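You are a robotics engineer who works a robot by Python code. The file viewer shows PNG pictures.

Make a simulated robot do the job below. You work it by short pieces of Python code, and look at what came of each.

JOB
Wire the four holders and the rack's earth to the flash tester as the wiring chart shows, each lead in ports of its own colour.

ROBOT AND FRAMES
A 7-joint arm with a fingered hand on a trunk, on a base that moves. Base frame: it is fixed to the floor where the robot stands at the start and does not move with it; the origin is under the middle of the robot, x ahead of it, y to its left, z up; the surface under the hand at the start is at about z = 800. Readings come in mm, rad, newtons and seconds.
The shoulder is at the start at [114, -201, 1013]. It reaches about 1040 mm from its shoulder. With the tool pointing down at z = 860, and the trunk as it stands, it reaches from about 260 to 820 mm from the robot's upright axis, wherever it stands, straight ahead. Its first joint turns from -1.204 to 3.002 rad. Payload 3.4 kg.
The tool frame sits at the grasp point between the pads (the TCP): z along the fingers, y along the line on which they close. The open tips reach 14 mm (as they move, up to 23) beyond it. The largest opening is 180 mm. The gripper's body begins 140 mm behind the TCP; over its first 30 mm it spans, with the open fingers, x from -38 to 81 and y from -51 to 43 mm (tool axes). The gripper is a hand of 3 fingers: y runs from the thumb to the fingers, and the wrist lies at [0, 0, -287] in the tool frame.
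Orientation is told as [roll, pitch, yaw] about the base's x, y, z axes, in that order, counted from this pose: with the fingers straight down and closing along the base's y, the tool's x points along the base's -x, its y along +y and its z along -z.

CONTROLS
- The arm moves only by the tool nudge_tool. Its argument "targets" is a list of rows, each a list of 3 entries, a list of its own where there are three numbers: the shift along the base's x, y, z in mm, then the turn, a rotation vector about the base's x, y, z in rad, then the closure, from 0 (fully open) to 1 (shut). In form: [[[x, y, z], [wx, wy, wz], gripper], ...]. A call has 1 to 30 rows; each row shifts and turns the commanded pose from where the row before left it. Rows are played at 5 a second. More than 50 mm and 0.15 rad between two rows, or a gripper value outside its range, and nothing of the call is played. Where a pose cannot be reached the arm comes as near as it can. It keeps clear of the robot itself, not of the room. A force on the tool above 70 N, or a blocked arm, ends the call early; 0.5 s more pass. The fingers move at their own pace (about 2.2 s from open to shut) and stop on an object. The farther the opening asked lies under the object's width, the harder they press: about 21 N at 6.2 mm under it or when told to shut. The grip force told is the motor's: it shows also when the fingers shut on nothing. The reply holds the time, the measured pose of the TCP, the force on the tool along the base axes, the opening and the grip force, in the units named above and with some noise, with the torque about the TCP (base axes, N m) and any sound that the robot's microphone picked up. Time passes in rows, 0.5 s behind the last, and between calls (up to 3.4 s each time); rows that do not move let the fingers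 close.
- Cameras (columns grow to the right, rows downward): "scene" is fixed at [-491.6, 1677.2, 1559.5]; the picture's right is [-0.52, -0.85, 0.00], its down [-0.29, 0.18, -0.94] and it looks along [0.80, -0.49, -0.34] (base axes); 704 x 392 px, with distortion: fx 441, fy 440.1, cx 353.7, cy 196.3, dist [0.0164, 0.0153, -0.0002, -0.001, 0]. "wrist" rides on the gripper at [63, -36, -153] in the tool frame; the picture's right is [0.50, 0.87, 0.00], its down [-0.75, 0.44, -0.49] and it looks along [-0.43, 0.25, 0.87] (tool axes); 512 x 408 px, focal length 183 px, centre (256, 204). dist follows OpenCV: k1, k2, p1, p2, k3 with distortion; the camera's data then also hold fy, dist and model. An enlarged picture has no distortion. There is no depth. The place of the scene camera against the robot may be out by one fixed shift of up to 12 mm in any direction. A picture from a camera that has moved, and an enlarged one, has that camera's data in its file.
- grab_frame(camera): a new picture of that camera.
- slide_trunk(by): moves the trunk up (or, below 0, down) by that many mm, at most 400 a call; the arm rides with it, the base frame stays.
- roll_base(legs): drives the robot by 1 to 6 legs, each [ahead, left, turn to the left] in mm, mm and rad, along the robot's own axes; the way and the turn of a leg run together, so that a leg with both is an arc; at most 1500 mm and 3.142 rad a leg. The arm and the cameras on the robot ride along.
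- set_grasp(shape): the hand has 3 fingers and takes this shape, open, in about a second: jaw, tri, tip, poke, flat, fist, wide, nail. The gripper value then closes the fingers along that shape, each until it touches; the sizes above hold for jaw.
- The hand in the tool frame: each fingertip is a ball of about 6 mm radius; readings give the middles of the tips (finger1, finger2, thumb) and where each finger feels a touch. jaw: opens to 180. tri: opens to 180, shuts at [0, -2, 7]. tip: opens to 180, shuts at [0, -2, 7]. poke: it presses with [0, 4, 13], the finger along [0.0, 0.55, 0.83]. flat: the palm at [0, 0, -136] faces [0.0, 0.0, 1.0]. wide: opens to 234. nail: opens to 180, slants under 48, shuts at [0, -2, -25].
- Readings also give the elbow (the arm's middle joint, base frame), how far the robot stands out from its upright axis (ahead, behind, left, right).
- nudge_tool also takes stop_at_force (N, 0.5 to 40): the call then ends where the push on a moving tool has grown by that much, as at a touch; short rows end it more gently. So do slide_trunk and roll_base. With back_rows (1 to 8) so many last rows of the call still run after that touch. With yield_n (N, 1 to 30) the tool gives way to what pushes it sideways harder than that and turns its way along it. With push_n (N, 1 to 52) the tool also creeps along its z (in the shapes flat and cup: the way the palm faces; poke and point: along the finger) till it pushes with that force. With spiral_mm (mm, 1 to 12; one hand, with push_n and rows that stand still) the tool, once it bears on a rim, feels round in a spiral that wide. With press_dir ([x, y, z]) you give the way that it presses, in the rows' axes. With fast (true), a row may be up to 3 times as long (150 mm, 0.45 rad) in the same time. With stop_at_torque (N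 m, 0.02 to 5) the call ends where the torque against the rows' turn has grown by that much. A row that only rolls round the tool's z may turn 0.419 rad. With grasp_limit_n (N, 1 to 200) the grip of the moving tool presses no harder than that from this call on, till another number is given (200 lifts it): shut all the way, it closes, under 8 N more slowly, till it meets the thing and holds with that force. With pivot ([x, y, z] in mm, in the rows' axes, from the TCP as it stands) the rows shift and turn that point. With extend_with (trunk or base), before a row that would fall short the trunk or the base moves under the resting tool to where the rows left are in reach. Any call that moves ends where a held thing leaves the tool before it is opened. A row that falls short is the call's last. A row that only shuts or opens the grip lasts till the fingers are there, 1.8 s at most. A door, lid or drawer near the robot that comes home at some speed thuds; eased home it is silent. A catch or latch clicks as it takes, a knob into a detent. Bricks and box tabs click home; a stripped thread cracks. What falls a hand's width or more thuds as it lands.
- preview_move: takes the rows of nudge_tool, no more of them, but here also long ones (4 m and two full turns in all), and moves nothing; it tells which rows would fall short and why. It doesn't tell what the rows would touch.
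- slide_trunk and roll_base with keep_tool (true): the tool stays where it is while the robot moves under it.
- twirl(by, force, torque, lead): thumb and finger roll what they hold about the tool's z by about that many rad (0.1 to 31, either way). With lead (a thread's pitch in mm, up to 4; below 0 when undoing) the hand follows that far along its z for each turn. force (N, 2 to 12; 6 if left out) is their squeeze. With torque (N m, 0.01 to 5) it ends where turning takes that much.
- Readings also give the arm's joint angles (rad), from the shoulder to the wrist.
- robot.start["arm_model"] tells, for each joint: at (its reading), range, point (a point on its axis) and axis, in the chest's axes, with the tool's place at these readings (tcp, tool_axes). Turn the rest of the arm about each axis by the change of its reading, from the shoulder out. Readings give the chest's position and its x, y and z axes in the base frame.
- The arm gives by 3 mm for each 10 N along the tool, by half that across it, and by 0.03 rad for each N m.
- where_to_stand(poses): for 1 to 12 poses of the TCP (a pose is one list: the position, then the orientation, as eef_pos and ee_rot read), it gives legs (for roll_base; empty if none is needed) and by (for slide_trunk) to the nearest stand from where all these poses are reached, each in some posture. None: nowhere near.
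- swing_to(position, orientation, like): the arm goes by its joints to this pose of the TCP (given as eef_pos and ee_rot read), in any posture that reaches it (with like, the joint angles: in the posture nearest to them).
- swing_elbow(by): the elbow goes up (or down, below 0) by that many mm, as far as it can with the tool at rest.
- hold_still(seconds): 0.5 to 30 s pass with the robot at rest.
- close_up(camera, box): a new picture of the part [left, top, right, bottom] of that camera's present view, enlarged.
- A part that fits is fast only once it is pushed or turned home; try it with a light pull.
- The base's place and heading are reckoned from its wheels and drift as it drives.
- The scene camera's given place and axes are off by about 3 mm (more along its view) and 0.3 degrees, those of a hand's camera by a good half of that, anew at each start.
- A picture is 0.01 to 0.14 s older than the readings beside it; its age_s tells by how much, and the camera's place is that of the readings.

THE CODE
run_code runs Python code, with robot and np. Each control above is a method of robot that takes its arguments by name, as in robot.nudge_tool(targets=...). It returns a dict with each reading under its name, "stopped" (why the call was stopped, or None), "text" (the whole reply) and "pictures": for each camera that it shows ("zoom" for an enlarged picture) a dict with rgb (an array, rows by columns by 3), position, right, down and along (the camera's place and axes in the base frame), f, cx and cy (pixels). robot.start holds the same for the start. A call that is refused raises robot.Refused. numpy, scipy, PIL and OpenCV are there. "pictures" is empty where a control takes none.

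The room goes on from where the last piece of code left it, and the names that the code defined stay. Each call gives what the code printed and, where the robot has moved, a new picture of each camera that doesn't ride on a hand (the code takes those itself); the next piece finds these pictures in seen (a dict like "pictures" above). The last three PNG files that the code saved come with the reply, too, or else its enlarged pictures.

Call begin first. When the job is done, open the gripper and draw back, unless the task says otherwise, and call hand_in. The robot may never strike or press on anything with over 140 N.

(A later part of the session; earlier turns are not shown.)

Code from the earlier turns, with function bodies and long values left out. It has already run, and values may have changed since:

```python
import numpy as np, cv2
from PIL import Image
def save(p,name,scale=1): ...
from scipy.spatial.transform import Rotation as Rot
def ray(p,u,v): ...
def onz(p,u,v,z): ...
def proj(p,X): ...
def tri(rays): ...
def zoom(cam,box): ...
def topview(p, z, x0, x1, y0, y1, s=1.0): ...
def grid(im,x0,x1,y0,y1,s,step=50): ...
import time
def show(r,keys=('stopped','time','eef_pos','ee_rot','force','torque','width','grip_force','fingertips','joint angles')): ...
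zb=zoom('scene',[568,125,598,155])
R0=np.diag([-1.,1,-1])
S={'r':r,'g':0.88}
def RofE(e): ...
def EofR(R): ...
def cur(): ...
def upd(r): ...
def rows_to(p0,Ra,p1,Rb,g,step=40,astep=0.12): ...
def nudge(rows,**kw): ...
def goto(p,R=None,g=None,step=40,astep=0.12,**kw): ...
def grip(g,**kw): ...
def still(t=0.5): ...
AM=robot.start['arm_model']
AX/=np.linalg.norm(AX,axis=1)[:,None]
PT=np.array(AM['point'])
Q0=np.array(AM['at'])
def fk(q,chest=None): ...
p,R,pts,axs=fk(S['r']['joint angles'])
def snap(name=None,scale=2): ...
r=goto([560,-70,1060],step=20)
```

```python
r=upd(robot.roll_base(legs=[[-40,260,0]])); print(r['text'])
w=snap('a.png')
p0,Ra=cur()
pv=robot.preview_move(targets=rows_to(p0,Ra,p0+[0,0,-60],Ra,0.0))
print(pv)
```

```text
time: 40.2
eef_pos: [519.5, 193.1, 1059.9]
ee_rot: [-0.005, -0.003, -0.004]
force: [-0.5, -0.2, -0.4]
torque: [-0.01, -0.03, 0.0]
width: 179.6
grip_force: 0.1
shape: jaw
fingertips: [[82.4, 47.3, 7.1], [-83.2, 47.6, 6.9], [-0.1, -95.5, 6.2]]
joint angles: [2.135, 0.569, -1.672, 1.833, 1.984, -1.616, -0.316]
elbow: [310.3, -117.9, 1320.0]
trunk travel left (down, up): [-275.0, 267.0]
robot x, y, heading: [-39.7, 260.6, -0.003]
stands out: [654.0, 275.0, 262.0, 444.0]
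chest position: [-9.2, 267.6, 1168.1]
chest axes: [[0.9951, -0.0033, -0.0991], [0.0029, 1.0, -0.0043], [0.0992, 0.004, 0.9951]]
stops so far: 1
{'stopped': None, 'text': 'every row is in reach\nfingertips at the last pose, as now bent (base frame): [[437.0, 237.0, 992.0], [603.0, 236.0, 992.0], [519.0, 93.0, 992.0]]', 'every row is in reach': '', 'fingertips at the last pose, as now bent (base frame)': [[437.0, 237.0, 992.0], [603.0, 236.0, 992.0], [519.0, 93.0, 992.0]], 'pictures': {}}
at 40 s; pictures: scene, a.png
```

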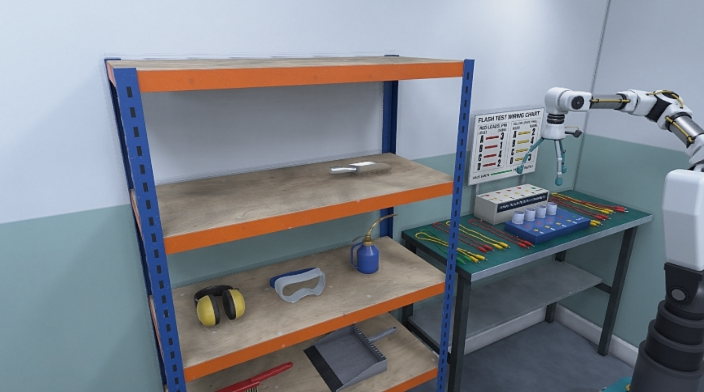

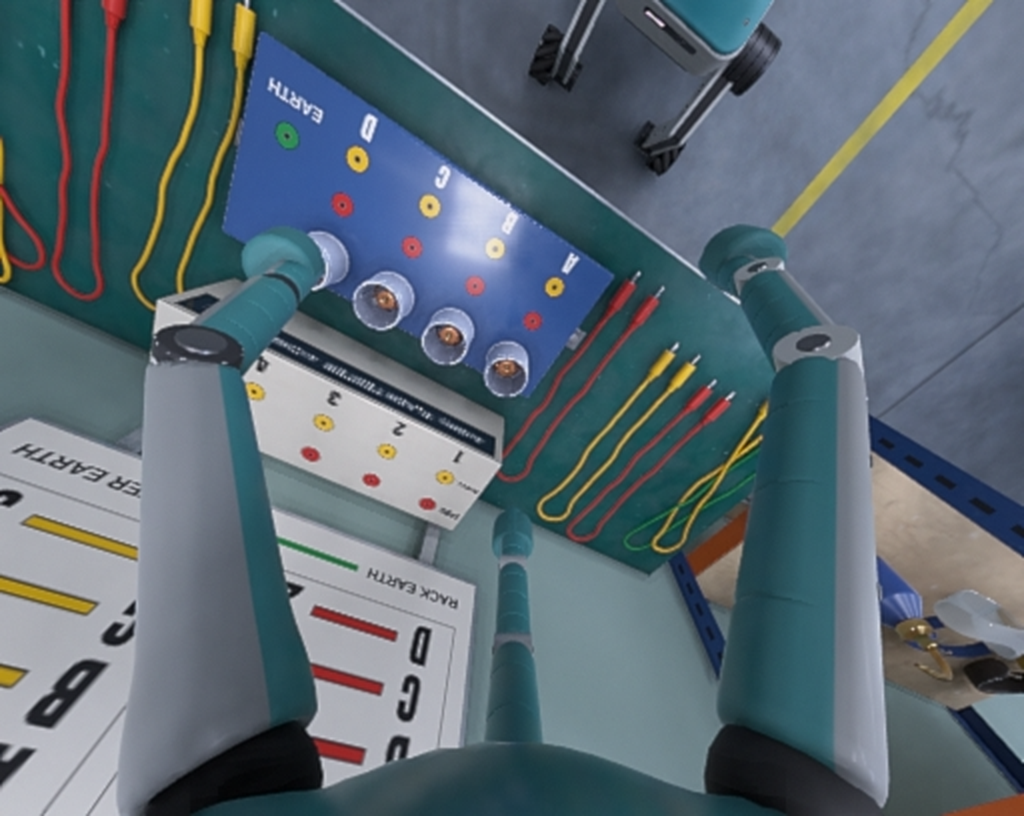

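```python
def zoom_at(P,minw=86,pad=6,w=None):
    if w is None: w=snap()
    uv=proj(w,np.atleast_2d(P))
    lo=uv.min(0)-pad;hi=uv.max(0)+pad;c=(lo+hi)/2
    W=max(minw,hi[0]-lo[0],(hi[1]-lo[1])*512/408);W=min(W,512);H=W*408/512
    l=np.clip(c[0]-W/2,0,512-W);t=np.clip(c[1]-H/2,0,408-H)
    return zoom('wrist',[l,t,min(512,l+W+0.5),min(408,t+H+0.5)])
def hires(n=3):
    # mosaic of the full wrist view
    w=snap();tiles=[]
    xs=np.linspace(0,512,n+1);ys=np.linspace(0,408,n+1)
    k=n
    out=dict(w);out['f']=w['f']*k;out['cx']=256*k;out['cy']=204*k
    img=np.zeros((408*k,512*k,3),np.uint8)
    for i in range(n):
        for j in range(n):
            z=zoom('wrist',[max(0,xs[i]-2),max(0,ys[j]-2),min(512,xs[i+1]+2),min(408,ys[j+1]+2)])
            u0,u1=int(xs[i]*k),int(xs[i+1]*k);v0,v1=int(ys[j]*k),int(ys[j+1]*k)
            U,V=np.meshgrid(np.arange(u0,u1),np.arange(v0,v1))
            D=np.array(w['along'])+((U-out['cx'])/out['f'])[...,None]*np.array(w['right'])+((V-out['cy'])/out['f'])[...,None]*np.array(w['down'])
            uv=proj(z,np.array(z['position'])+D*100).astype(np.float32)
            img[v0:v1,u0:u1]=cv2.remap(np.ascontiguousarray(z['rgb']).astype(np.uint8),uv[...,0],uv[...,1],cv2.INTER_LINEAR,borderMode=cv2.BORDER_REPLICATE)
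    out['rgb']=img
    return out
t=time.time();h=hires(3);print(time.time()-t)
print({k:v for k,v in w.items() if k!='rgb'});zz=zoom('wrist',[100,100,186,168]);print({k:v for k,v in zz.items() if k!='rgb'})
Image.fromarray(grid(topview(h,805,350,900,-450,750,1.3),350,900,-450,750,1.3)).save('a.png')
```

```text
5.05234432220459
{'position': array([ 457.1,  156.1, 1212.8]), 'right': array([-0.4971,  0.8677, -0.005 ]), 'down': array([0.7537, 0.4347, 0.4929]), 'along': array([ 0.4298,  0.2413, -0.8701]), 'f': 182.6, 'cx': 256.0, 'cy': 204.0, 'age_s': 0.034}
{'position': array([ 457.1,  156.1, 1212.8]), 'right': array([-0.4971,  0.8677, -0.005 ]), 'down': array([0.7537, 0.4347, 0.4929]), 'along': array([ 0.4298,  0.2413, -0.8701]), 'f': 1087.4, 'cx': 928.7, 'cy': 620.7, 'age_s': 0.034}
at 40 s; pictures: a.png
```

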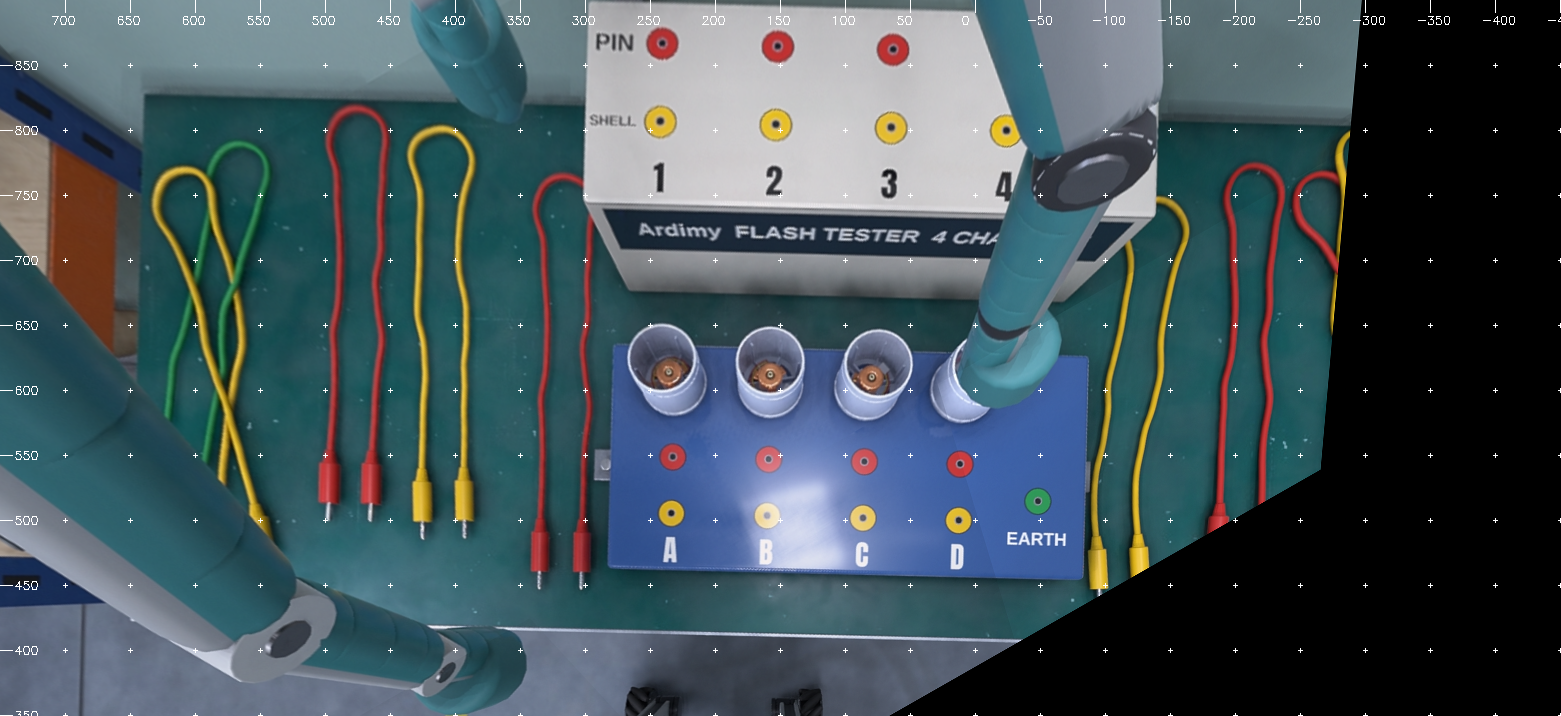

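```python
def topview(p,z,x0,x1,y0,y1,s=1.0):
    xs=x1-np.arange(int(round((x1-x0)*s)))/s; ys=y1-np.arange(int(round((y1-y0)*s)))/s
    X,Y=np.meshgrid(xs,ys,indexing='ij')
    P=np.stack([X,Y,np.full_like(X,z)],-1)
    uv=(proj(p,P)-0.5).astype(np.float32)
    bad=((P-np.array(p['position']))@np.array(p['along']))<1
    uv[bad]=-100
    return cv2.remap(np.ascontiguousarray(p['rgb']).astype(np.uint8),uv[...,0],uv[...,1],cv2.INTER_CUBIC)
def cmask(im,col):
    hsv=cv2.cvtColor(im,cv2.COLOR_RGB2HSV).astype(int);H,Sa,V=hsv[...,0],hsv[...,1],hsv[...,2]
    if col=='R': return ((H<8)|(H>168))&(Sa>70)&(V>60)
    if col=='Y': return (H>17)&(H<34)&(Sa>60)&(V>80)
    if col=='G': return (H>55)&(H<80)&(Sa>90)&(V>70)
PORT={}
for i,k in enumerate('DCBA'):
    PORT['rY'+k]=np.array([497+1.7*i,26+67.2*i,838.]);PORT['rR'+k]=np.array([536+1.7*i,25+67.2*i,838.])
PORT['rGE']=np.array([510,-30,838.])
for i,k in enumerate('4321'):
    PORT['tY'+k]=np.array([718+1.7*i,19+67.2*i,902.]);PORT['tR'+k]=np.array([763+1.7*i,18+67.2*i,902.])
PORT['tGE']=np.array([728,-37,902.])
def find_port(p,k,P=None,half=22,s=5):
    if P is None: P=PORT[k]
    im=topview(p,P[2],P[0]-half,P[0]+half,P[1]-half,P[1]+half,s)
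    m=cmask(im,k[1]).astype(np.uint8)
    m=cv2.morphologyEx(m,cv2.MORPH_CLOSE,np.ones((3,3),np.uint8))
    cs,_=cv2.findContours(m,cv2.RETR_EXTERNAL,cv2.CHAIN_APPROX_NONE)
    best=None
    for c in cs:
        a=cv2.contourArea(c)/s/s
        if a<170 or a>340: continue
        (u,v),(d1,d2),_=cv2.fitEllipse(c)
        rr=np.linalg.norm(c[:,0,:]-[u,v],axis=1)/s
        if rr.std()>0.35: continue
        best=(np.array([P[0]+half-v/s,P[1]+half-u/s,P[2]]),rr.mean())
    return best
OBS=[]
def observe(keys=None,store=True):
    w=snap();out={}
    for k in (keys or PORT):
        uv=proj(w,PORT[k])
        if (PORT[k]-w['position'])@w['along']<20 or not(12<uv[0]<500 and 12<uv[1]<396): continue
        z=zoom_at(PORT[k]+np.array([[20,20,0],[-20,20,0],[20,-20,0],[-20,-20,0]]),w=w,pad=1)
        b=find_port(z,k)
        if b is not None: out[k]=b
    if store: OBS.append((dict((a,np.array(w[a])) for a in ('position','right','down','along')),out,cur()))
    return out
def safe_goto(p,R=None,g=None,step=35,astep=0.1,chunk=3,**kw):
    p0,Ra=cur()
    if R is None: R=Ra
    if g is not None: S['g']=g
    rows=rows_to(p0,Ra,p,R,S['g'],step,astep)
    pv=robot.preview_move(targets=rows_to(p0,Ra,p,R,S['g'],200,0.4))
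    if 'every row is in reach' not in pv['text']:
        print('PREVIEW',pv['text']); return None
    for i in range(0,len(rows),chunk):
        r=nudge(rows[i:i+chunk],**kw)
        if r['stopped']: print(r['text']); return None
        if r['elbow'][1]<-350: print('elbow near wall',r['elbow']); return None
    return r
still(0.5);o=observe();print({k:(v[0].round(1).tolist(),round(v[1],1)) for k,v in o.items()})
for p,e in [([560,60,1000],[0,0,0]),([600,200,1010],[0,0,0])]:
    r=safe_goto(p,RofE(e)); still(0.5); show(S['r']);print(S['r']['elbow'])
    o=observe();print({k:(v[0].round(1).tolist(),round(v[1],1)) for k,v in o.items()})
```

```text
{'rYD': ([497.0, 33.8, 838.0], np.float64(9.0)), 'rRD': ([536.9, 32.9, 838.0], np.float64(9.1)), 'rYC': ([498.6, 101.6, 838.0], np.float64(9.0)), 'rRC': ([538.5, 100.7, 838.0], np.float64(9.0)), 'rRB': ([540.1, 168.6, 838.0], np.float64(8.9)), 'rYA': ([501.7, 237.3, 838.0], np.float64(9.0)), 'rRA': ([541.6, 236.4, 838.0], np.float64(8.9)), 'rGE': ([510.6, -22.5, 838.0], np.float64(9.0)), 'tY3': ([720.8, 96.6, 902.0], np.float64(9.3)), 'tR3': ([766.7, 95.5, 902.0], np.float64(9.2)), 'tY2': ([722.3, 164.4, 902.0], np.float64(9.3)), 'tR2': ([768.2, 163.3, 902.0], np.float64(9.2)), 'tY1': ([723.7, 232.2, 902.0], np.float64(9.3)), 'tR1': ([769.7, 231.1, 902.0], np.float64(9.2))}
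{'stopped': None, 'time': 43.4, 'eef_pos': [560.3, 51.5, 1001.1], 'ee_rot': [0.001, -0.001, -0.003], 'force': [0.6, -1.0, -0.3], 'torque': [-0.02, 0.02, -0.01], 'width': 179.6, 'grip_force': 0.0, 'fingertips': [[82.4, 47.3, 7.1], [-83.2, 47.6, 6.9], [-0.1, -95.5, 6.2]], 'joint angles': [2.059, 0.794, -1.758, 1.806, 1.852, -1.597, -0.579]}
[280.1, -189.7, 1270.7]
{'rYD': ([496.4, 28.2, 838.0], np.float64(9.0)), 'rRD': ([536.2, 27.2, 838.0], np.float64(9.0)), 'rYC': ([498.0, 95.9, 838.0], np.float64(9.0)), 'rRC': ([537.8, 94.9, 838.0], np.float64(9.0)), 'rYB': ([499.5, 163.6, 838.0], np.float64(9.0)), 'rRB': ([539.4, 162.7, 838.0], np.float64(9.0)), 'rYA': ([501.1, 231.4, 838.0], np.float64(9.0)), 'rRA': ([540.9, 230.5, 838.0], np.float64(9.0)), 'rGE': ([510.1, -28.1, 838.0], np.float64(8.8)), 'tY4': ([718.2, 23.0, 902.0], np.float64(9.2)), 'tR4': ([764.1, 22.0, 902.0], np.float64(9.2)), 'tY3': ([719.8, 90.6, 902.0], np.float64(9.2)), 'tR3': ([765.6, 89.6, 902.0], np.float64(9.2)), 'tY1': ([722.9, 226.0, 902.0], np.float64(9.3)), 'tR1': ([768.8, 224.9, 902.0], np.float64(9.2)), 'tGE': ([728.9, -33.0, 902.0], np.float64(9.0))}
{'stopped': None, 'time': 46.8, 'eef_pos': [599.4, 201.4, 1008.6], 'ee_rot': [0.003, -0.001, -0.003], 'force': [-0.3, -0.1, 0.1], 'torque': [-0.02, -0.02, -0.03], 'width': 179.6, 'grip_force': 0.0, 'fingertips': [[82.4, 47.3, 7.1], [-83.2, 47.6, 6.9], [-0.1, -95.5, 6.2]], 'joint angles': [1.998, 0.433, -1.709, 1.564, 1.869, -1.576, -0.461]}
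[345.4, -70.7, 1286.3]
{'rRD': ([538.0, 29.0, 838.0], np.float64(9.0)), 'rYC': ([499.9, 97.6, 838.0], np.float64(9.0)), 'rRC': ([539.6, 96.5, 838.0], np.float64(8.9)), 'rYB': ([501.6, 165.1, 838.0], np.float64(8.9)), 'rYA': ([503.2, 232.8, 838.0], np.float64(8.9)), 'rRA': ([543.0, 231.8, 838.0], np.float64(9.0)), 'tY3': ([721.3, 92.2, 902.0], np.float64(9.1)), 'tR3': ([767.2, 91.1, 902.0], np.float64(9.2)), 'tY2': ([723.0, 159.7, 902.0], np.float64(9.1)), 'tR2': ([768.8, 158.6, 902.0], np.float64(9.2)), 'tY1': ([724.6, 227.3, 902.0], np.float64(9.1)), 'tR1': ([770.5, 226.2, 902.0], np.float64(9.2)), 'tGE': ([730.3, -31.2, 902.0], np.float64(8.9))}
at 47 s; pictures: scene, 125_zoom.png, 126_zoom.png, 127_zoom.png
```

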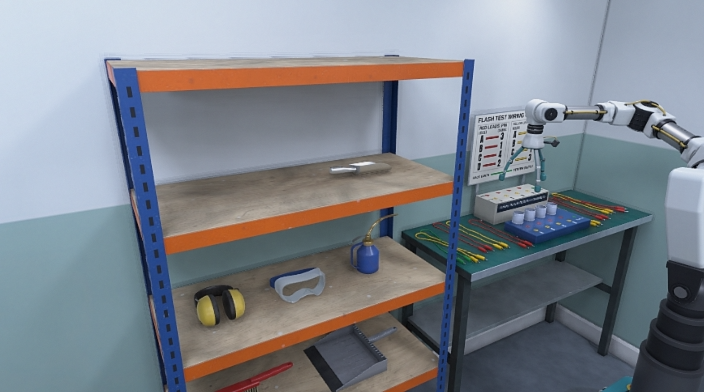

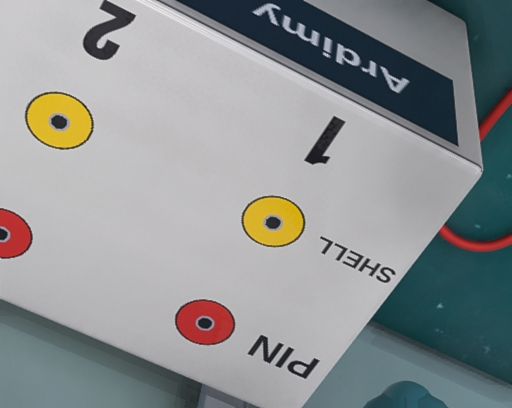

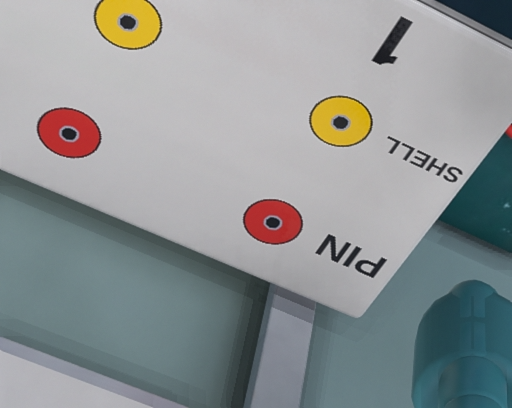

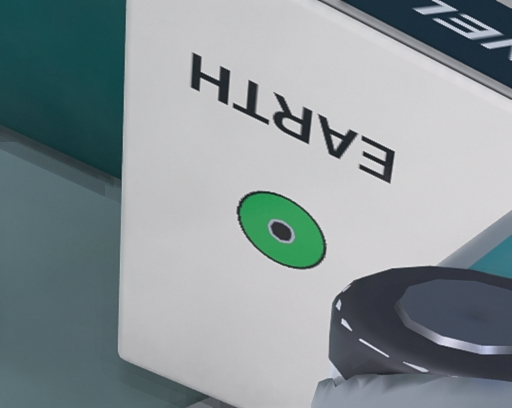

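```python
def fine(p,R=None,tol=0.7,n=3):
    for i in range(n):
        p0,Ra=cur()
        if R is None: R=Ra
        if np.linalg.norm(p0-p)<tol and Rot.from_matrix(R@Ra.T).magnitude()<0.006: break
        r=goto(p,R)
        if r['stopped']: return r
    return S['r']
r=safe_goto([490,130,930],RofE([0,0,0]),g=0.88); 
r=safe_goto([490,130,872],RofE([0,0,0])); still(0.5); show(S['r'])
r=nudge([[[0,0,-1.5],[0,0,0],0.88]]*18,stop_at_force=2.5); print(r['text'])
r=still(0.5);print(r['text'])
save(zoom_at(np.array([[490,130,850]]),minw=120),'a.png',2)
sc=robot.grab_frame(camera='scene')['pictures']['scene']
def szoom(P,W=60):
    uv=proj(sc,np.array(P,float));H=W*392/704
    return zoom('scene',[uv[0]-W/2,uv[1]-H/2,uv[0]+W/2,uv[1]+H/2])
save(szoom([490,130,860],50),'b.png',1.5)
r=goto(cur()[0]+[0,0,30])
```

```text
{'stopped': None, 'time': 51.4, 'eef_pos': [488.4, 129.4, 871.3], 'ee_rot': [-0.003, 0.006, -0.005], 'force': [-0.3, 0.2, -0.4], 'torque': [-0.03, 0.04, 0.05], 'width': 22.0, 'grip_force': 0.1, 'fingertips': [[14.6, 8.3, 6.9], [-15.0, 7.9, 6.5], [0.6, -16.8, 7.1]], 'joint angles': [1.845, 0.754, -1.824, 2.093, 1.627, -1.401, -0.255]}
STOPPED: stopped in row 17: the force on the tool changed by as much as was asked; the commanded pose now lies on the row's line, as far along as the tool got
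time: 55.2
eef_pos: [489.1, 128.7, 850.4]
ee_rot: [-0.003, 0.004, -0.005]
force: [-0.1, -0.7, 0.8]
torque: [-0.01, -0.03, -0.01]
width: 22.2
grip_force: 0.0
shape: jaw
fingertips: [[14.6, 8.3, 6.9], [-14.3, 8.0, 7.8], [0.6, -16.8, 7.1]]
touch: [-, [-15.3, 8.5, 14.4], -]
joint angles: [1.808, 0.752, -1.84, 2.089, 1.581, -1.377, -0.251]
elbow: [304.5, -180.2, 1209.8]
joints allow a turn about the tool's z of: [3.142, -2.618]
trunk travel left (down, up): [-282.0, 261.0]
robot x, y, heading: [-39.8, 262.9, -0.007]
stands out: [594.0, 274.0, 261.0, 522.0]
chest position: [-11.3, 258.8, 1175.5]
chest axes: [[0.9957, -0.0026, -0.0923], [0.003, 1.0, 0.0039], [0.0923, -0.0042, 0.9957]]
stops so far: 1
stopped in row 17: the force on the tool changed by as much as was asked; the commanded pose now lies on the row's line, as far along as the tool got
time: 55.8
eef_pos: [489.2, 128.7, 850.8]
ee_rot: [-0.003, 0.004, -0.005]
force: [0.0, -0.7, 2.3]
mean force: [-0.29, -0.23, 1.09]
torque: [0.02, 0.0, 0.0]
width: 22.0
grip_force: 0.0
shape: jaw
fingertips: [[14.6, 8.3, 6.9], [-14.3, 8.0, 7.8], [0.6, -16.8, 7.1]]
touch: [-, [-14.7, 7.6, 15.9], -]
joint angles: [1.808, 0.754, -1.84, 2.089, 1.581, -1.377, -0.251]
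elbow: [304.5, -180.2, 1209.8]
trunk travel left (down, up): [-282.0, 261.0]
robot x, y, heading: [-39.8, 262.9, -0.007]
stands out: [594.0, 274.0, 261.0, 522.0]
chest position: [-11.4, 258.8, 1175.6]
chest axes: [[0.9957, -0.0026, -0.0922], [0.003, 1.0, 0.0039], [0.0922, -0.0042, 0.9957]]
stops so far: 1
at 57 s; pictures: scene, a.png, b.png
```

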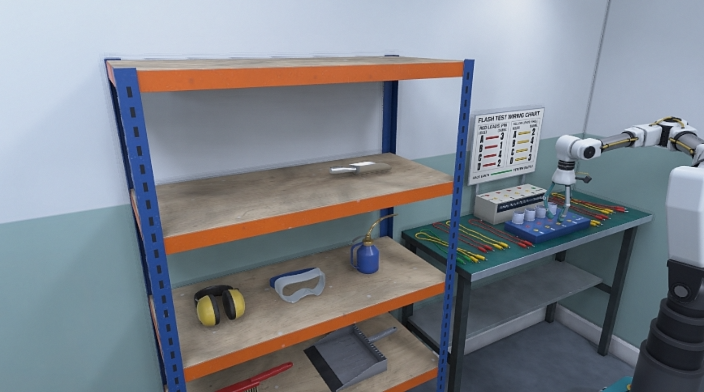

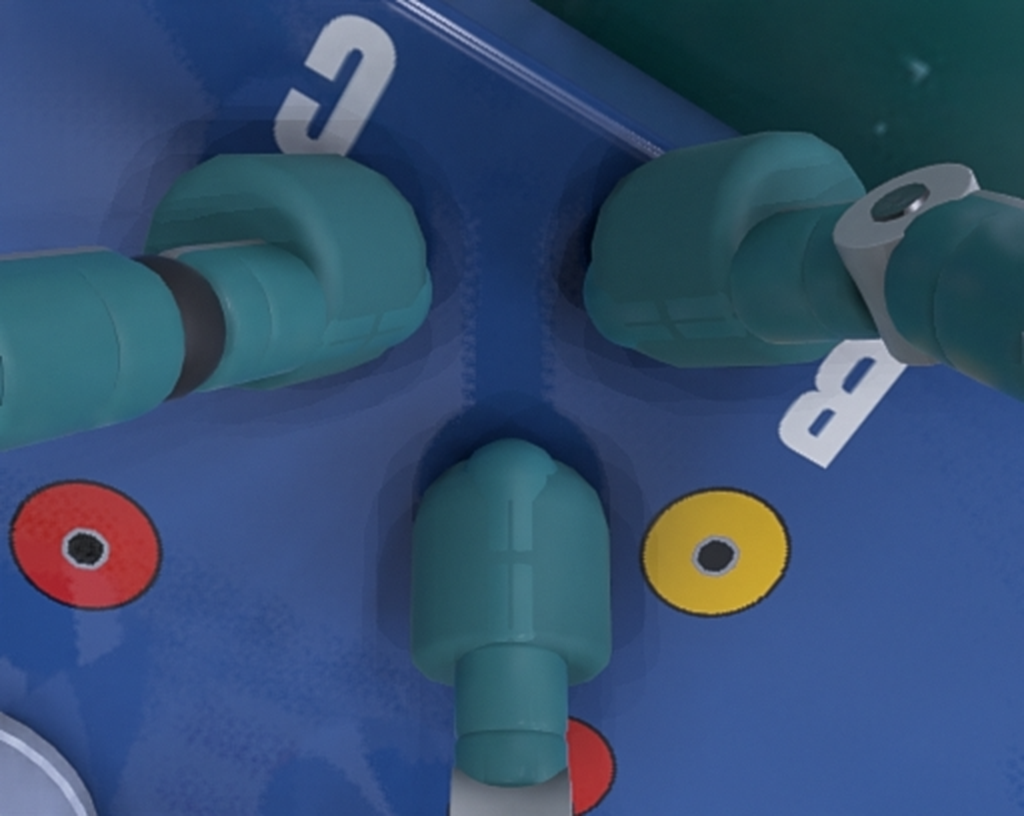

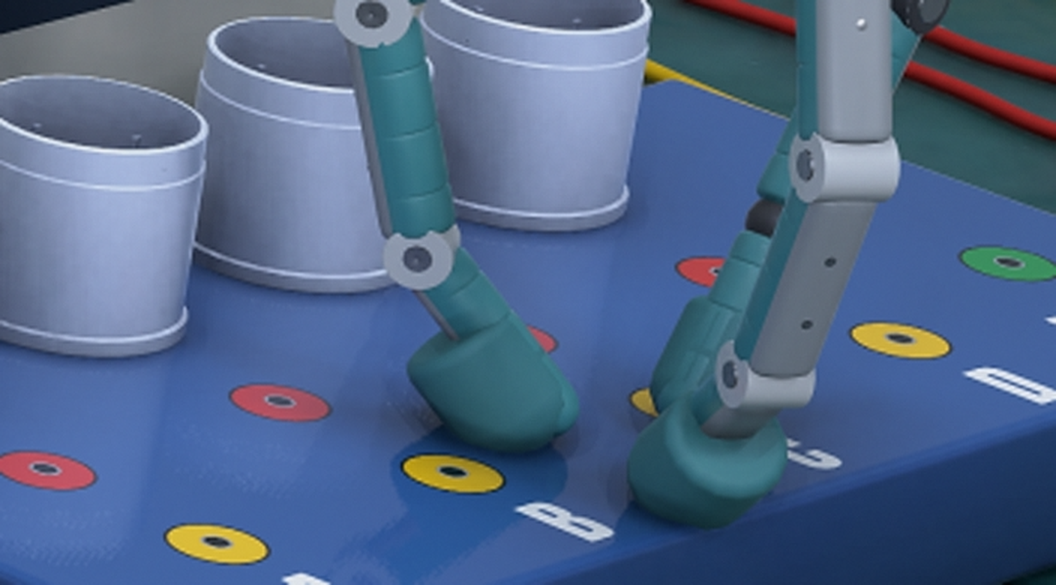

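```python
r=safe_goto([520,330,980],RofE([0,0,0]),g=0.3); still(0.5); show(S['r']); print(S['r']['elbow'])
h2=hires(3); save(h2,'a.png'); save(h,'b.png')
o=observe();print({k:(v[0].round(1).tolist(),round(v[1],1)) for k,v in o.items()})
```

```text
{'stopped': None, 'time': 61.1, 'eef_pos': [519.0, 330.6, 977.3], 'ee_rot': [0.001, -0.004, -0.004], 'force': [0.9, 0.0, 1.2], 'torque': [-0.01, 0.01, -0.01], 'width': 126.4, 'grip_force': 0.0, 'fingertips': [[60.3, 35.3, 7.2], [-60.0, 34.3, 6.9], [-0.7, -69.2, 7.2]], 'joint angles': [1.904, 0.262, -1.613, 1.717, 1.799, -1.557, -0.12]}
[373.7, -6.1, 1265.2]
{'rRD': ([537.6, 28.9, 838.0], np.float64(9.0)), 'rYC': ([499.5, 97.6, 838.0], np.float64(8.9)), 'rRC': ([539.3, 96.5, 838.0], np.float64(9.0)), 'rYB': ([501.1, 165.2, 838.0], np.float64(9.0)), 'rRB': ([540.9, 164.2, 838.0], np.float64(9.0)), 'rRA': ([542.6, 232.0, 838.0], np.float64(8.9)), 'tY3': ([721.2, 92.2, 902.0], np.float64(9.1)), 'tR3': ([767.2, 91.1, 902.0], np.float64(9.2)), 'tY1': ([724.4, 227.6, 902.0], np.float64(9.2))}
at 61 s; pictures: scene, a.png, b.png
```

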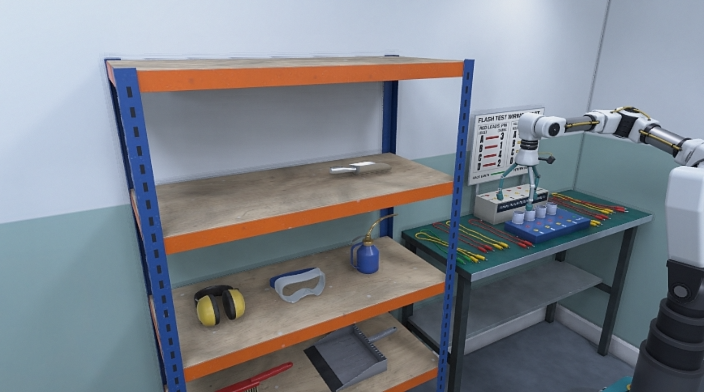

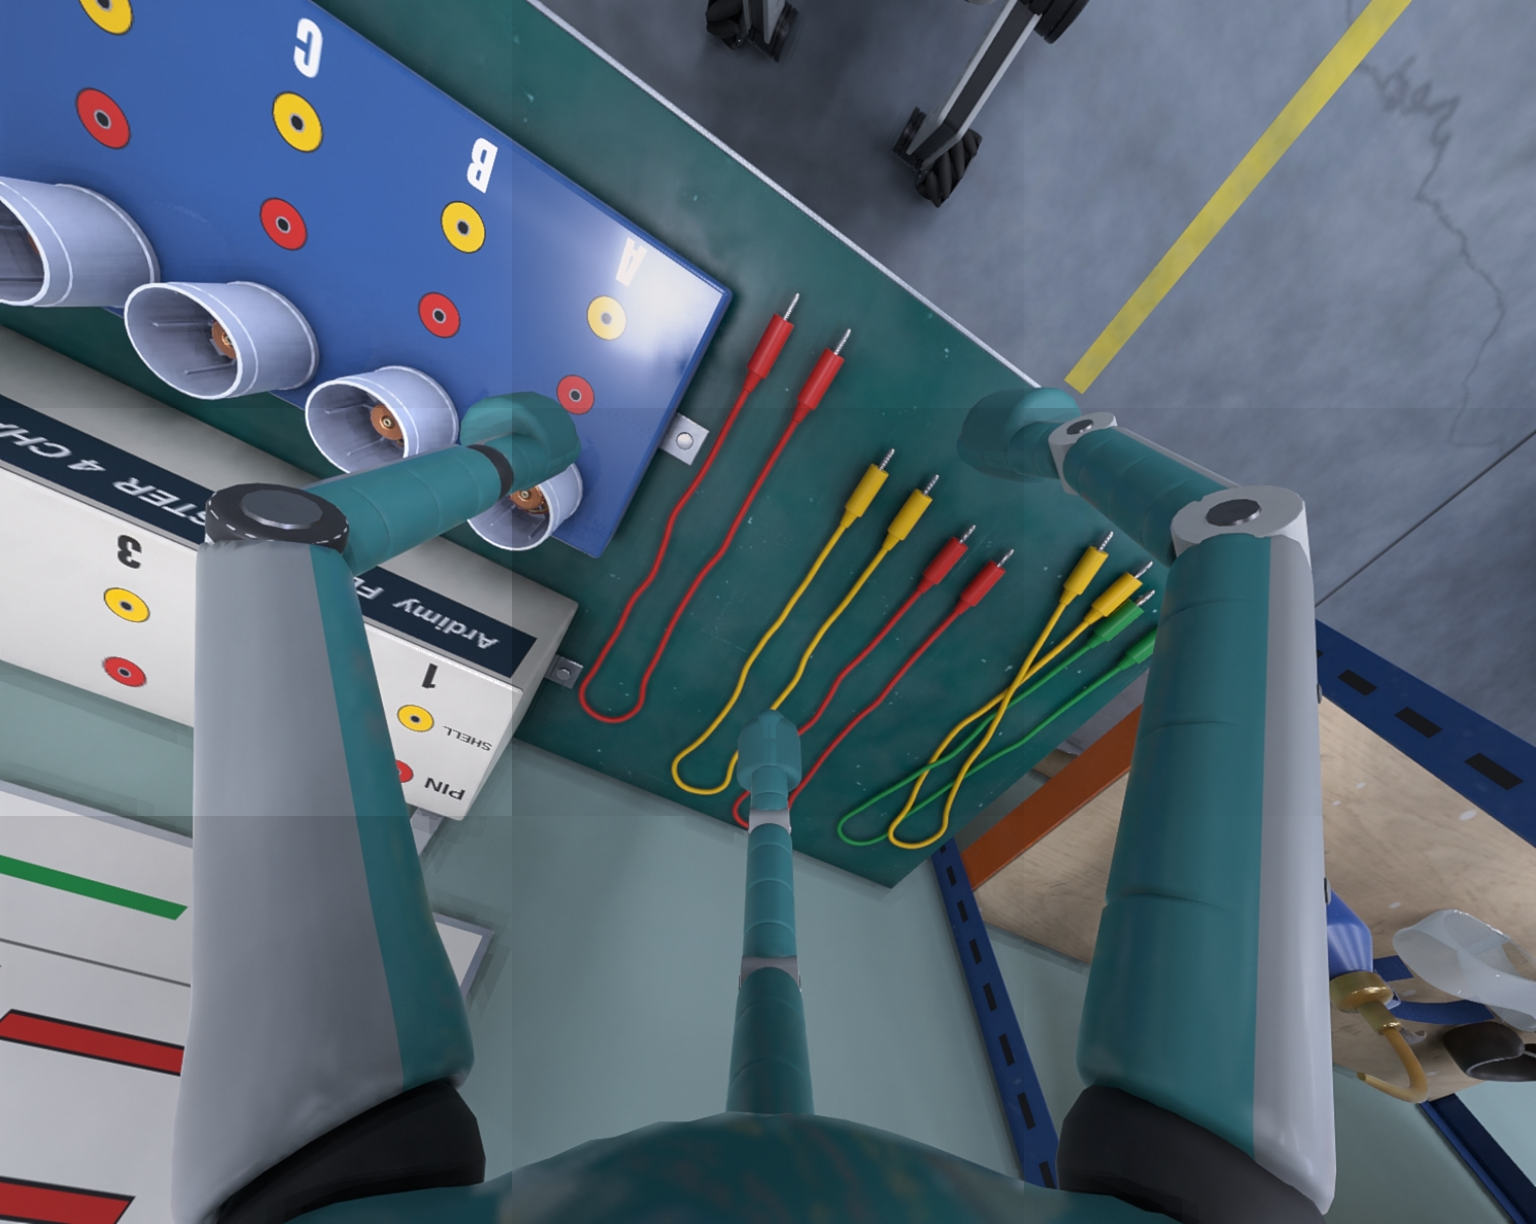

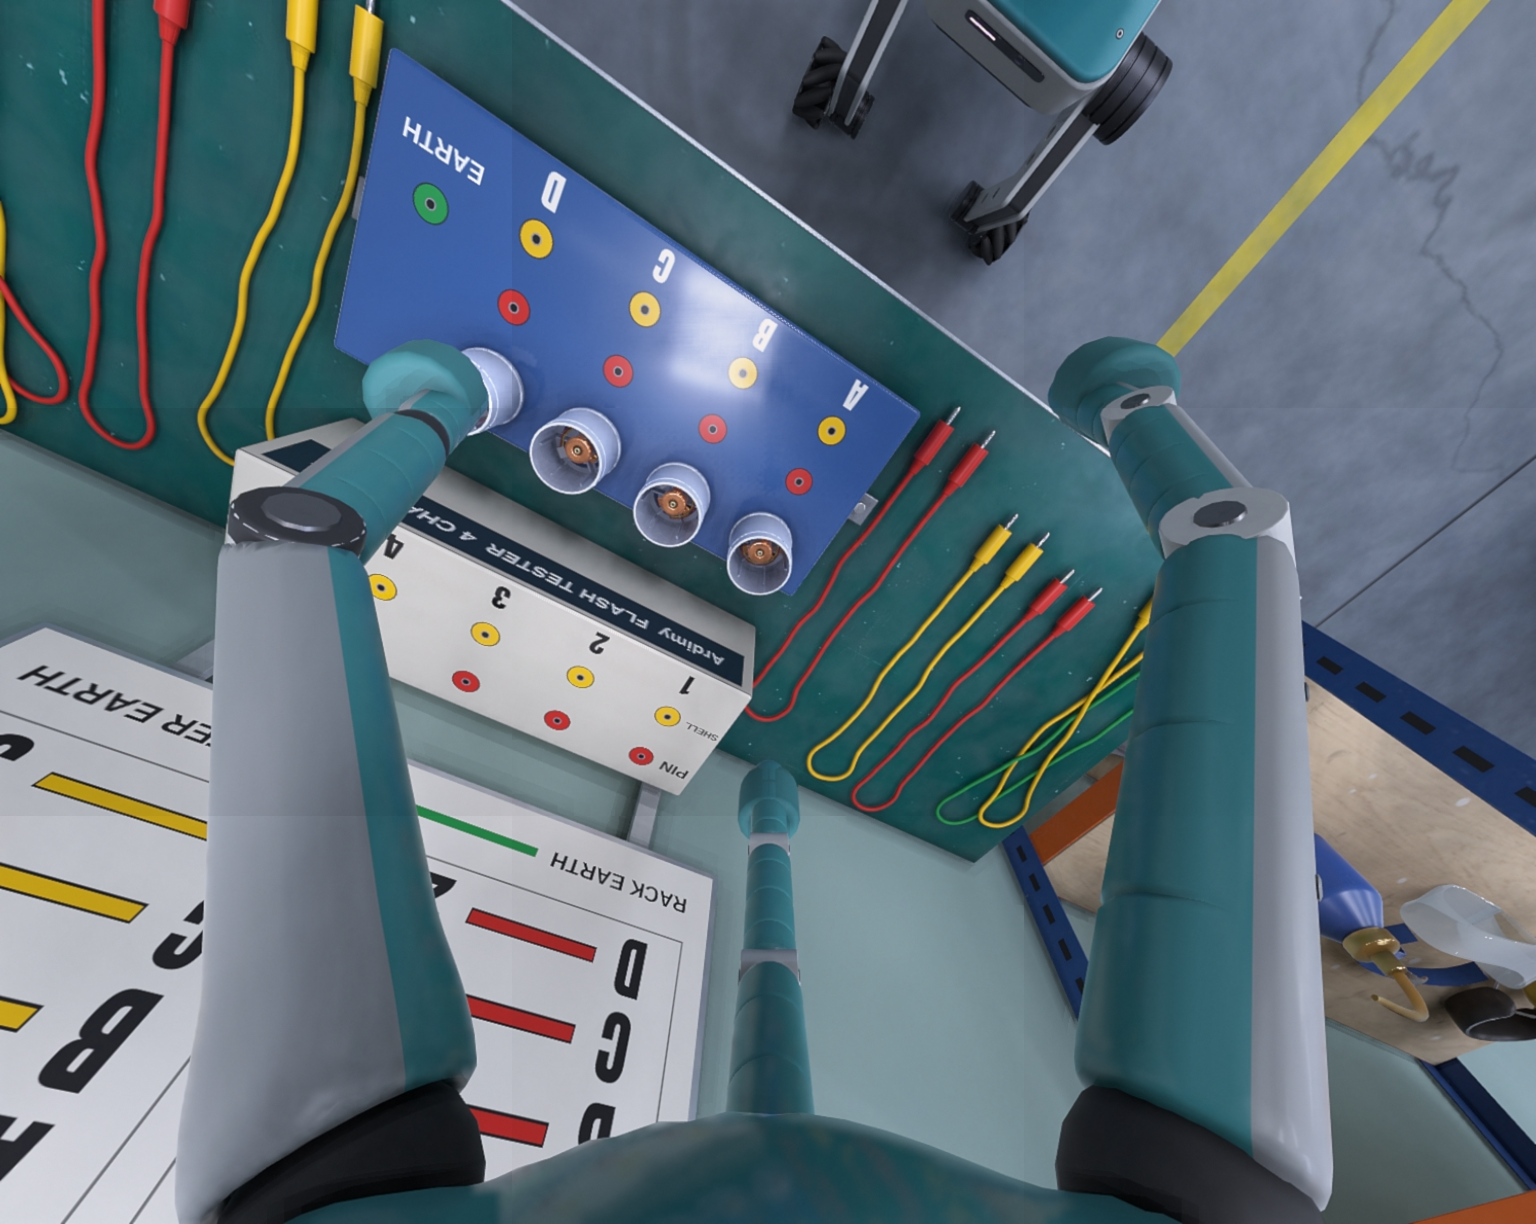

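```python
for k,(a,b) in {'chartBL':((493,932),(714,878)),'tableBL':((891,888),(976,862)),'screwR':((684,440),(861,507)),'pin1':((797,294),(958,408)),'pin2':((849,330),(993,431)),'pinY':((891,450),(1016,514)),'testerFLbot':((577,604),(755,628)),'testerFLtop':((524,692),(751,700)),'testerBLtop':((462,820),(680,795)),'rackFL':((730,293),(919,411)),'holderB':((366,423),(668,511)),'shelfcornerfar':((1418,1098),(1445,1063))}.items():
    X,e=tri([ray(h2,*a),ray(h,*b)]);print(k,X.round(1),np.round(e,1))
# scene: chart corners with the plane x = const
sc=robot.grab_frame(camera='scene')['pictures']['scene']
from scipy.optimize import least_squares
keys=list(PORT)
def ba(obs,keys):
    n=len(obs)
    def res(x):
        P=x[:3*len(keys)].reshape(-1,3);D=x[3*len(keys):].reshape(n,6);out=[]
        for (c,o,_),d in zip(obs,D):
            Rd=Rot.from_rotvec(d[3:]).as_matrix()
            for k,(X,_) in o.items():
                v=X-c['position'];v=Rd@v/np.linalg.norm(v)
                out+=list(np.cross(P[keys.index(k)]-c['position']-d[:3],v)/0.08)
            out+=list(d[:3]/1.5)+list(d[3:]/0.004)
        for grp in 'rt':
            zs=np.array([P[i,2] for i,k in enumerate(keys) if k[0]==grp]);out+=list((zs-zs.mean())/0.05)
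        out.append((P[0,2]-837.5)/0.5)
        return np.array(out)
    x0=np.r_[np.array([PORT[k] for k in keys]).ravel(),np.zeros(6*n)]
    s=least_squares(res,x0,x_scale='jac');return s
s=ba(OBS[1:],keys);print(np.sqrt(np.mean(s.fun**2)))
for i,k in enumerate(keys): PORT[k]=s.x[3*i:3*i+3].copy();print(k,PORT[k].round(2))
print(s.x[3*len(keys):].reshape(-1,6).round(4))
Image.fromarray(grid(topview(h2,806,400,860,250,760,2.5),400,860,250,760,2.5)).save('a.png')
```

```text
chartBL [822.3 315.1 941.8] [1.4 1.4]
tableBL [829.7 646.  801.5] [0.7 0.7]
screwR [544.7 287.6 797.8] [1.3 1.3]
pin1 [448.1 307.1 793.7] [0.3 0.3]
pin2 [448.1 341.1 791.2] [0.6 0.6]
pinY [488.8 399.1 793.6] [1.2 1.2]
testerFLbot [685.2 270.9 794. ] [1.1 1.1]
testerFLtop [687.8 271.9 891. ] [0.2 0.2]
testerBLtop [803.5 268.9 893.8] [1.2 1.2]
rackFL [464.2 277.2 815.9] [1. 1.]
holderB [595.2 157.1 865.1] [0.1 0.1]
shelfcornerfar [ 766.2 1321.3  875.8] [9.8 9.8]
0.15094777157322636
rYD [497.38  29.09 837.43]
rRD [537.29  28.04 837.43]
rYC [499.05  96.83 837.43]
rRC [538.92  95.82 837.43]
rYB [500.69 164.63 837.43]
rRB [540.58 163.66 837.43]
rYA [502.34 232.55 837.43]
rRA [542.22 231.57 837.43]
rGE [511.04 -27.32 837.43]
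tY4 [719.83  23.64 901.24]
tR4 [765.86  22.5  901.24]
tY3 [721.49  91.43 901.24]
tR3 [767.52  90.3  901.23]
tY2 [723.15 159.28 901.24]
tR2 [769.17 158.12 901.24]
tY1 [724.78 227.16 901.23]
tR1 [770.82 226.03 901.24]
tGE [730.52 -32.56 901.24]
[[ 8.359e-01  8.856e-01 -1.185e-01 -1.000e-04 -5.000e-04 -1.300e-03]
 [-6.769e-01 -4.928e-01  4.911e-01  1.000e-04  2.000e-04  2.000e-04]
 [-1.590e-01 -3.928e-01  2.556e-01  4.000e-04  1.300e-03  1.000e-04]]
at 61 s; pictures: a.png
```

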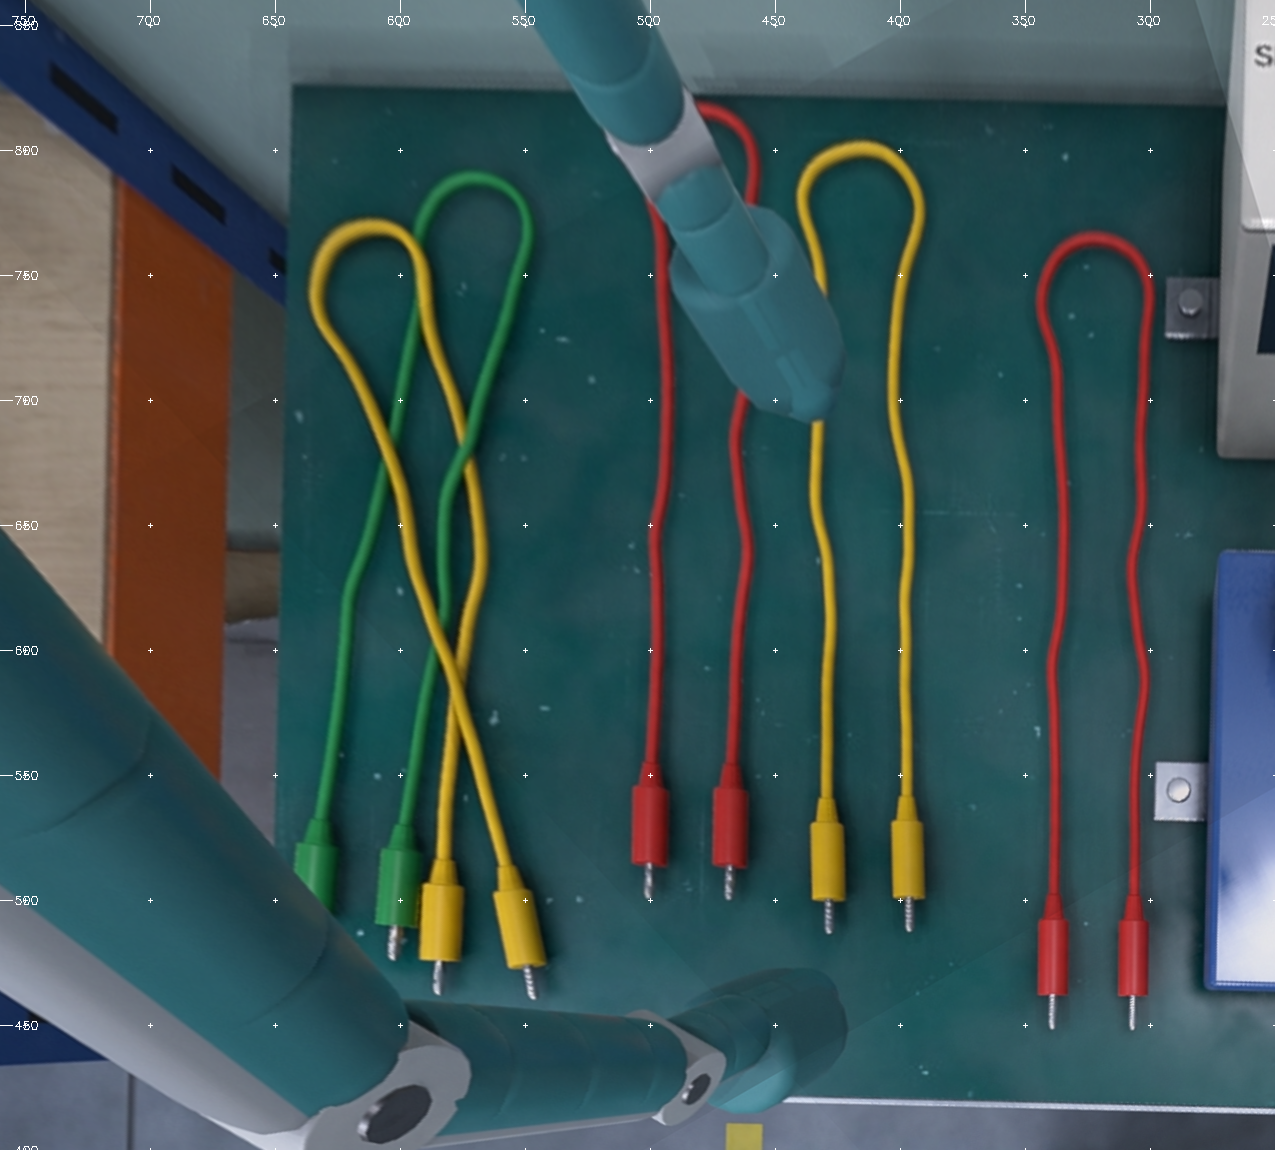

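```python
# finger link geometry from the scene close-up (finger2 plane)
T=np.array([589.1,-127.7,1094.0]);rad=np.array([0.866,0.5,0]);nrm=np.cross(rad,[0,0,1])
o,d=ray(zb,582/2,708/2);ball=T+rad*17+[0,0,-7];off=(o+d*((ball-o)@d))-ball;print('scene offset',off)
for nm,(u,v) in {'ball':(582,708),'dip':(422,533),'pip':(372,237)}.items():
    o,d=ray(zb,u/2,v/2);o=o-off;X=o+d*(((T-o)@nrm)/(d@nrm));print(nm,((X-T)@rad).round(1),(T[2]-X[2]).round(1))
def frame(a,beta,top='thumb'):
    # a: horizontal pin direction; tool leans by beta toward the pin; the named finger is on top/pin side
    a=np.array(a,float);a/=np.linalg.norm(a);Z=np.array([0,0,1.])
    z=np.sin(beta)*a-np.cos(beta)*Z;t=np.cos(beta)*a+np.sin(beta)*Z
    az={'thumb':-np.pi/2,'f1':np.pi/6,'f2':5*np.pi/6}[top]
    u=np.cross(z,t)
    x=np.cos(az)*t-np.sin(az)*u;y=np.cross(z,x)
    return np.stack([x,y,z],1)
for top in ['thumb','f1']:
    R=frame([-1,0,0],np.radians(45),top);print(top,R.round(2),EofR(R))
    p0,Ra=cur()
    print(robot.preview_move(targets=rows_to(p0,Ra,[480,341,900],R,0.85,200,0.4)+[[[0,0,-90],[0,0,0],0.85]])['text'])
```

```text
scene offset [-17.12422764  -8.69106241  -5.80561332]
ball 17.0 7.0
dip 45.4 -19.6
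pip 60.4 -68.3
thumb [[-0.    0.71 -0.71]
 [ 1.    0.    0.  ]
 [ 0.   -0.71 -0.71]] [-7.85398163e-01  2.22044605e-16 -1.57079633e+00]
every row is in reach
fingertips at the last pose, as now bent (base frame): [[500.0, 401.0, 783.0], [500.0, 281.0, 783.0], [426.0, 340.0, 856.0]]
f1 [[-0.61 -0.35 -0.71]
 [-0.5   0.87  0.  ]
 [ 0.61  0.35 -0.71]] [0.46364761 0.65905804 0.6847192 ]
every row is in reach
fingertips at the last pose, as now bent (base frame): [[426.0, 341.0, 857.0], [499.0, 401.0, 783.0], [500.0, 281.0, 783.0]]
at 61 s; pictures: scene
```

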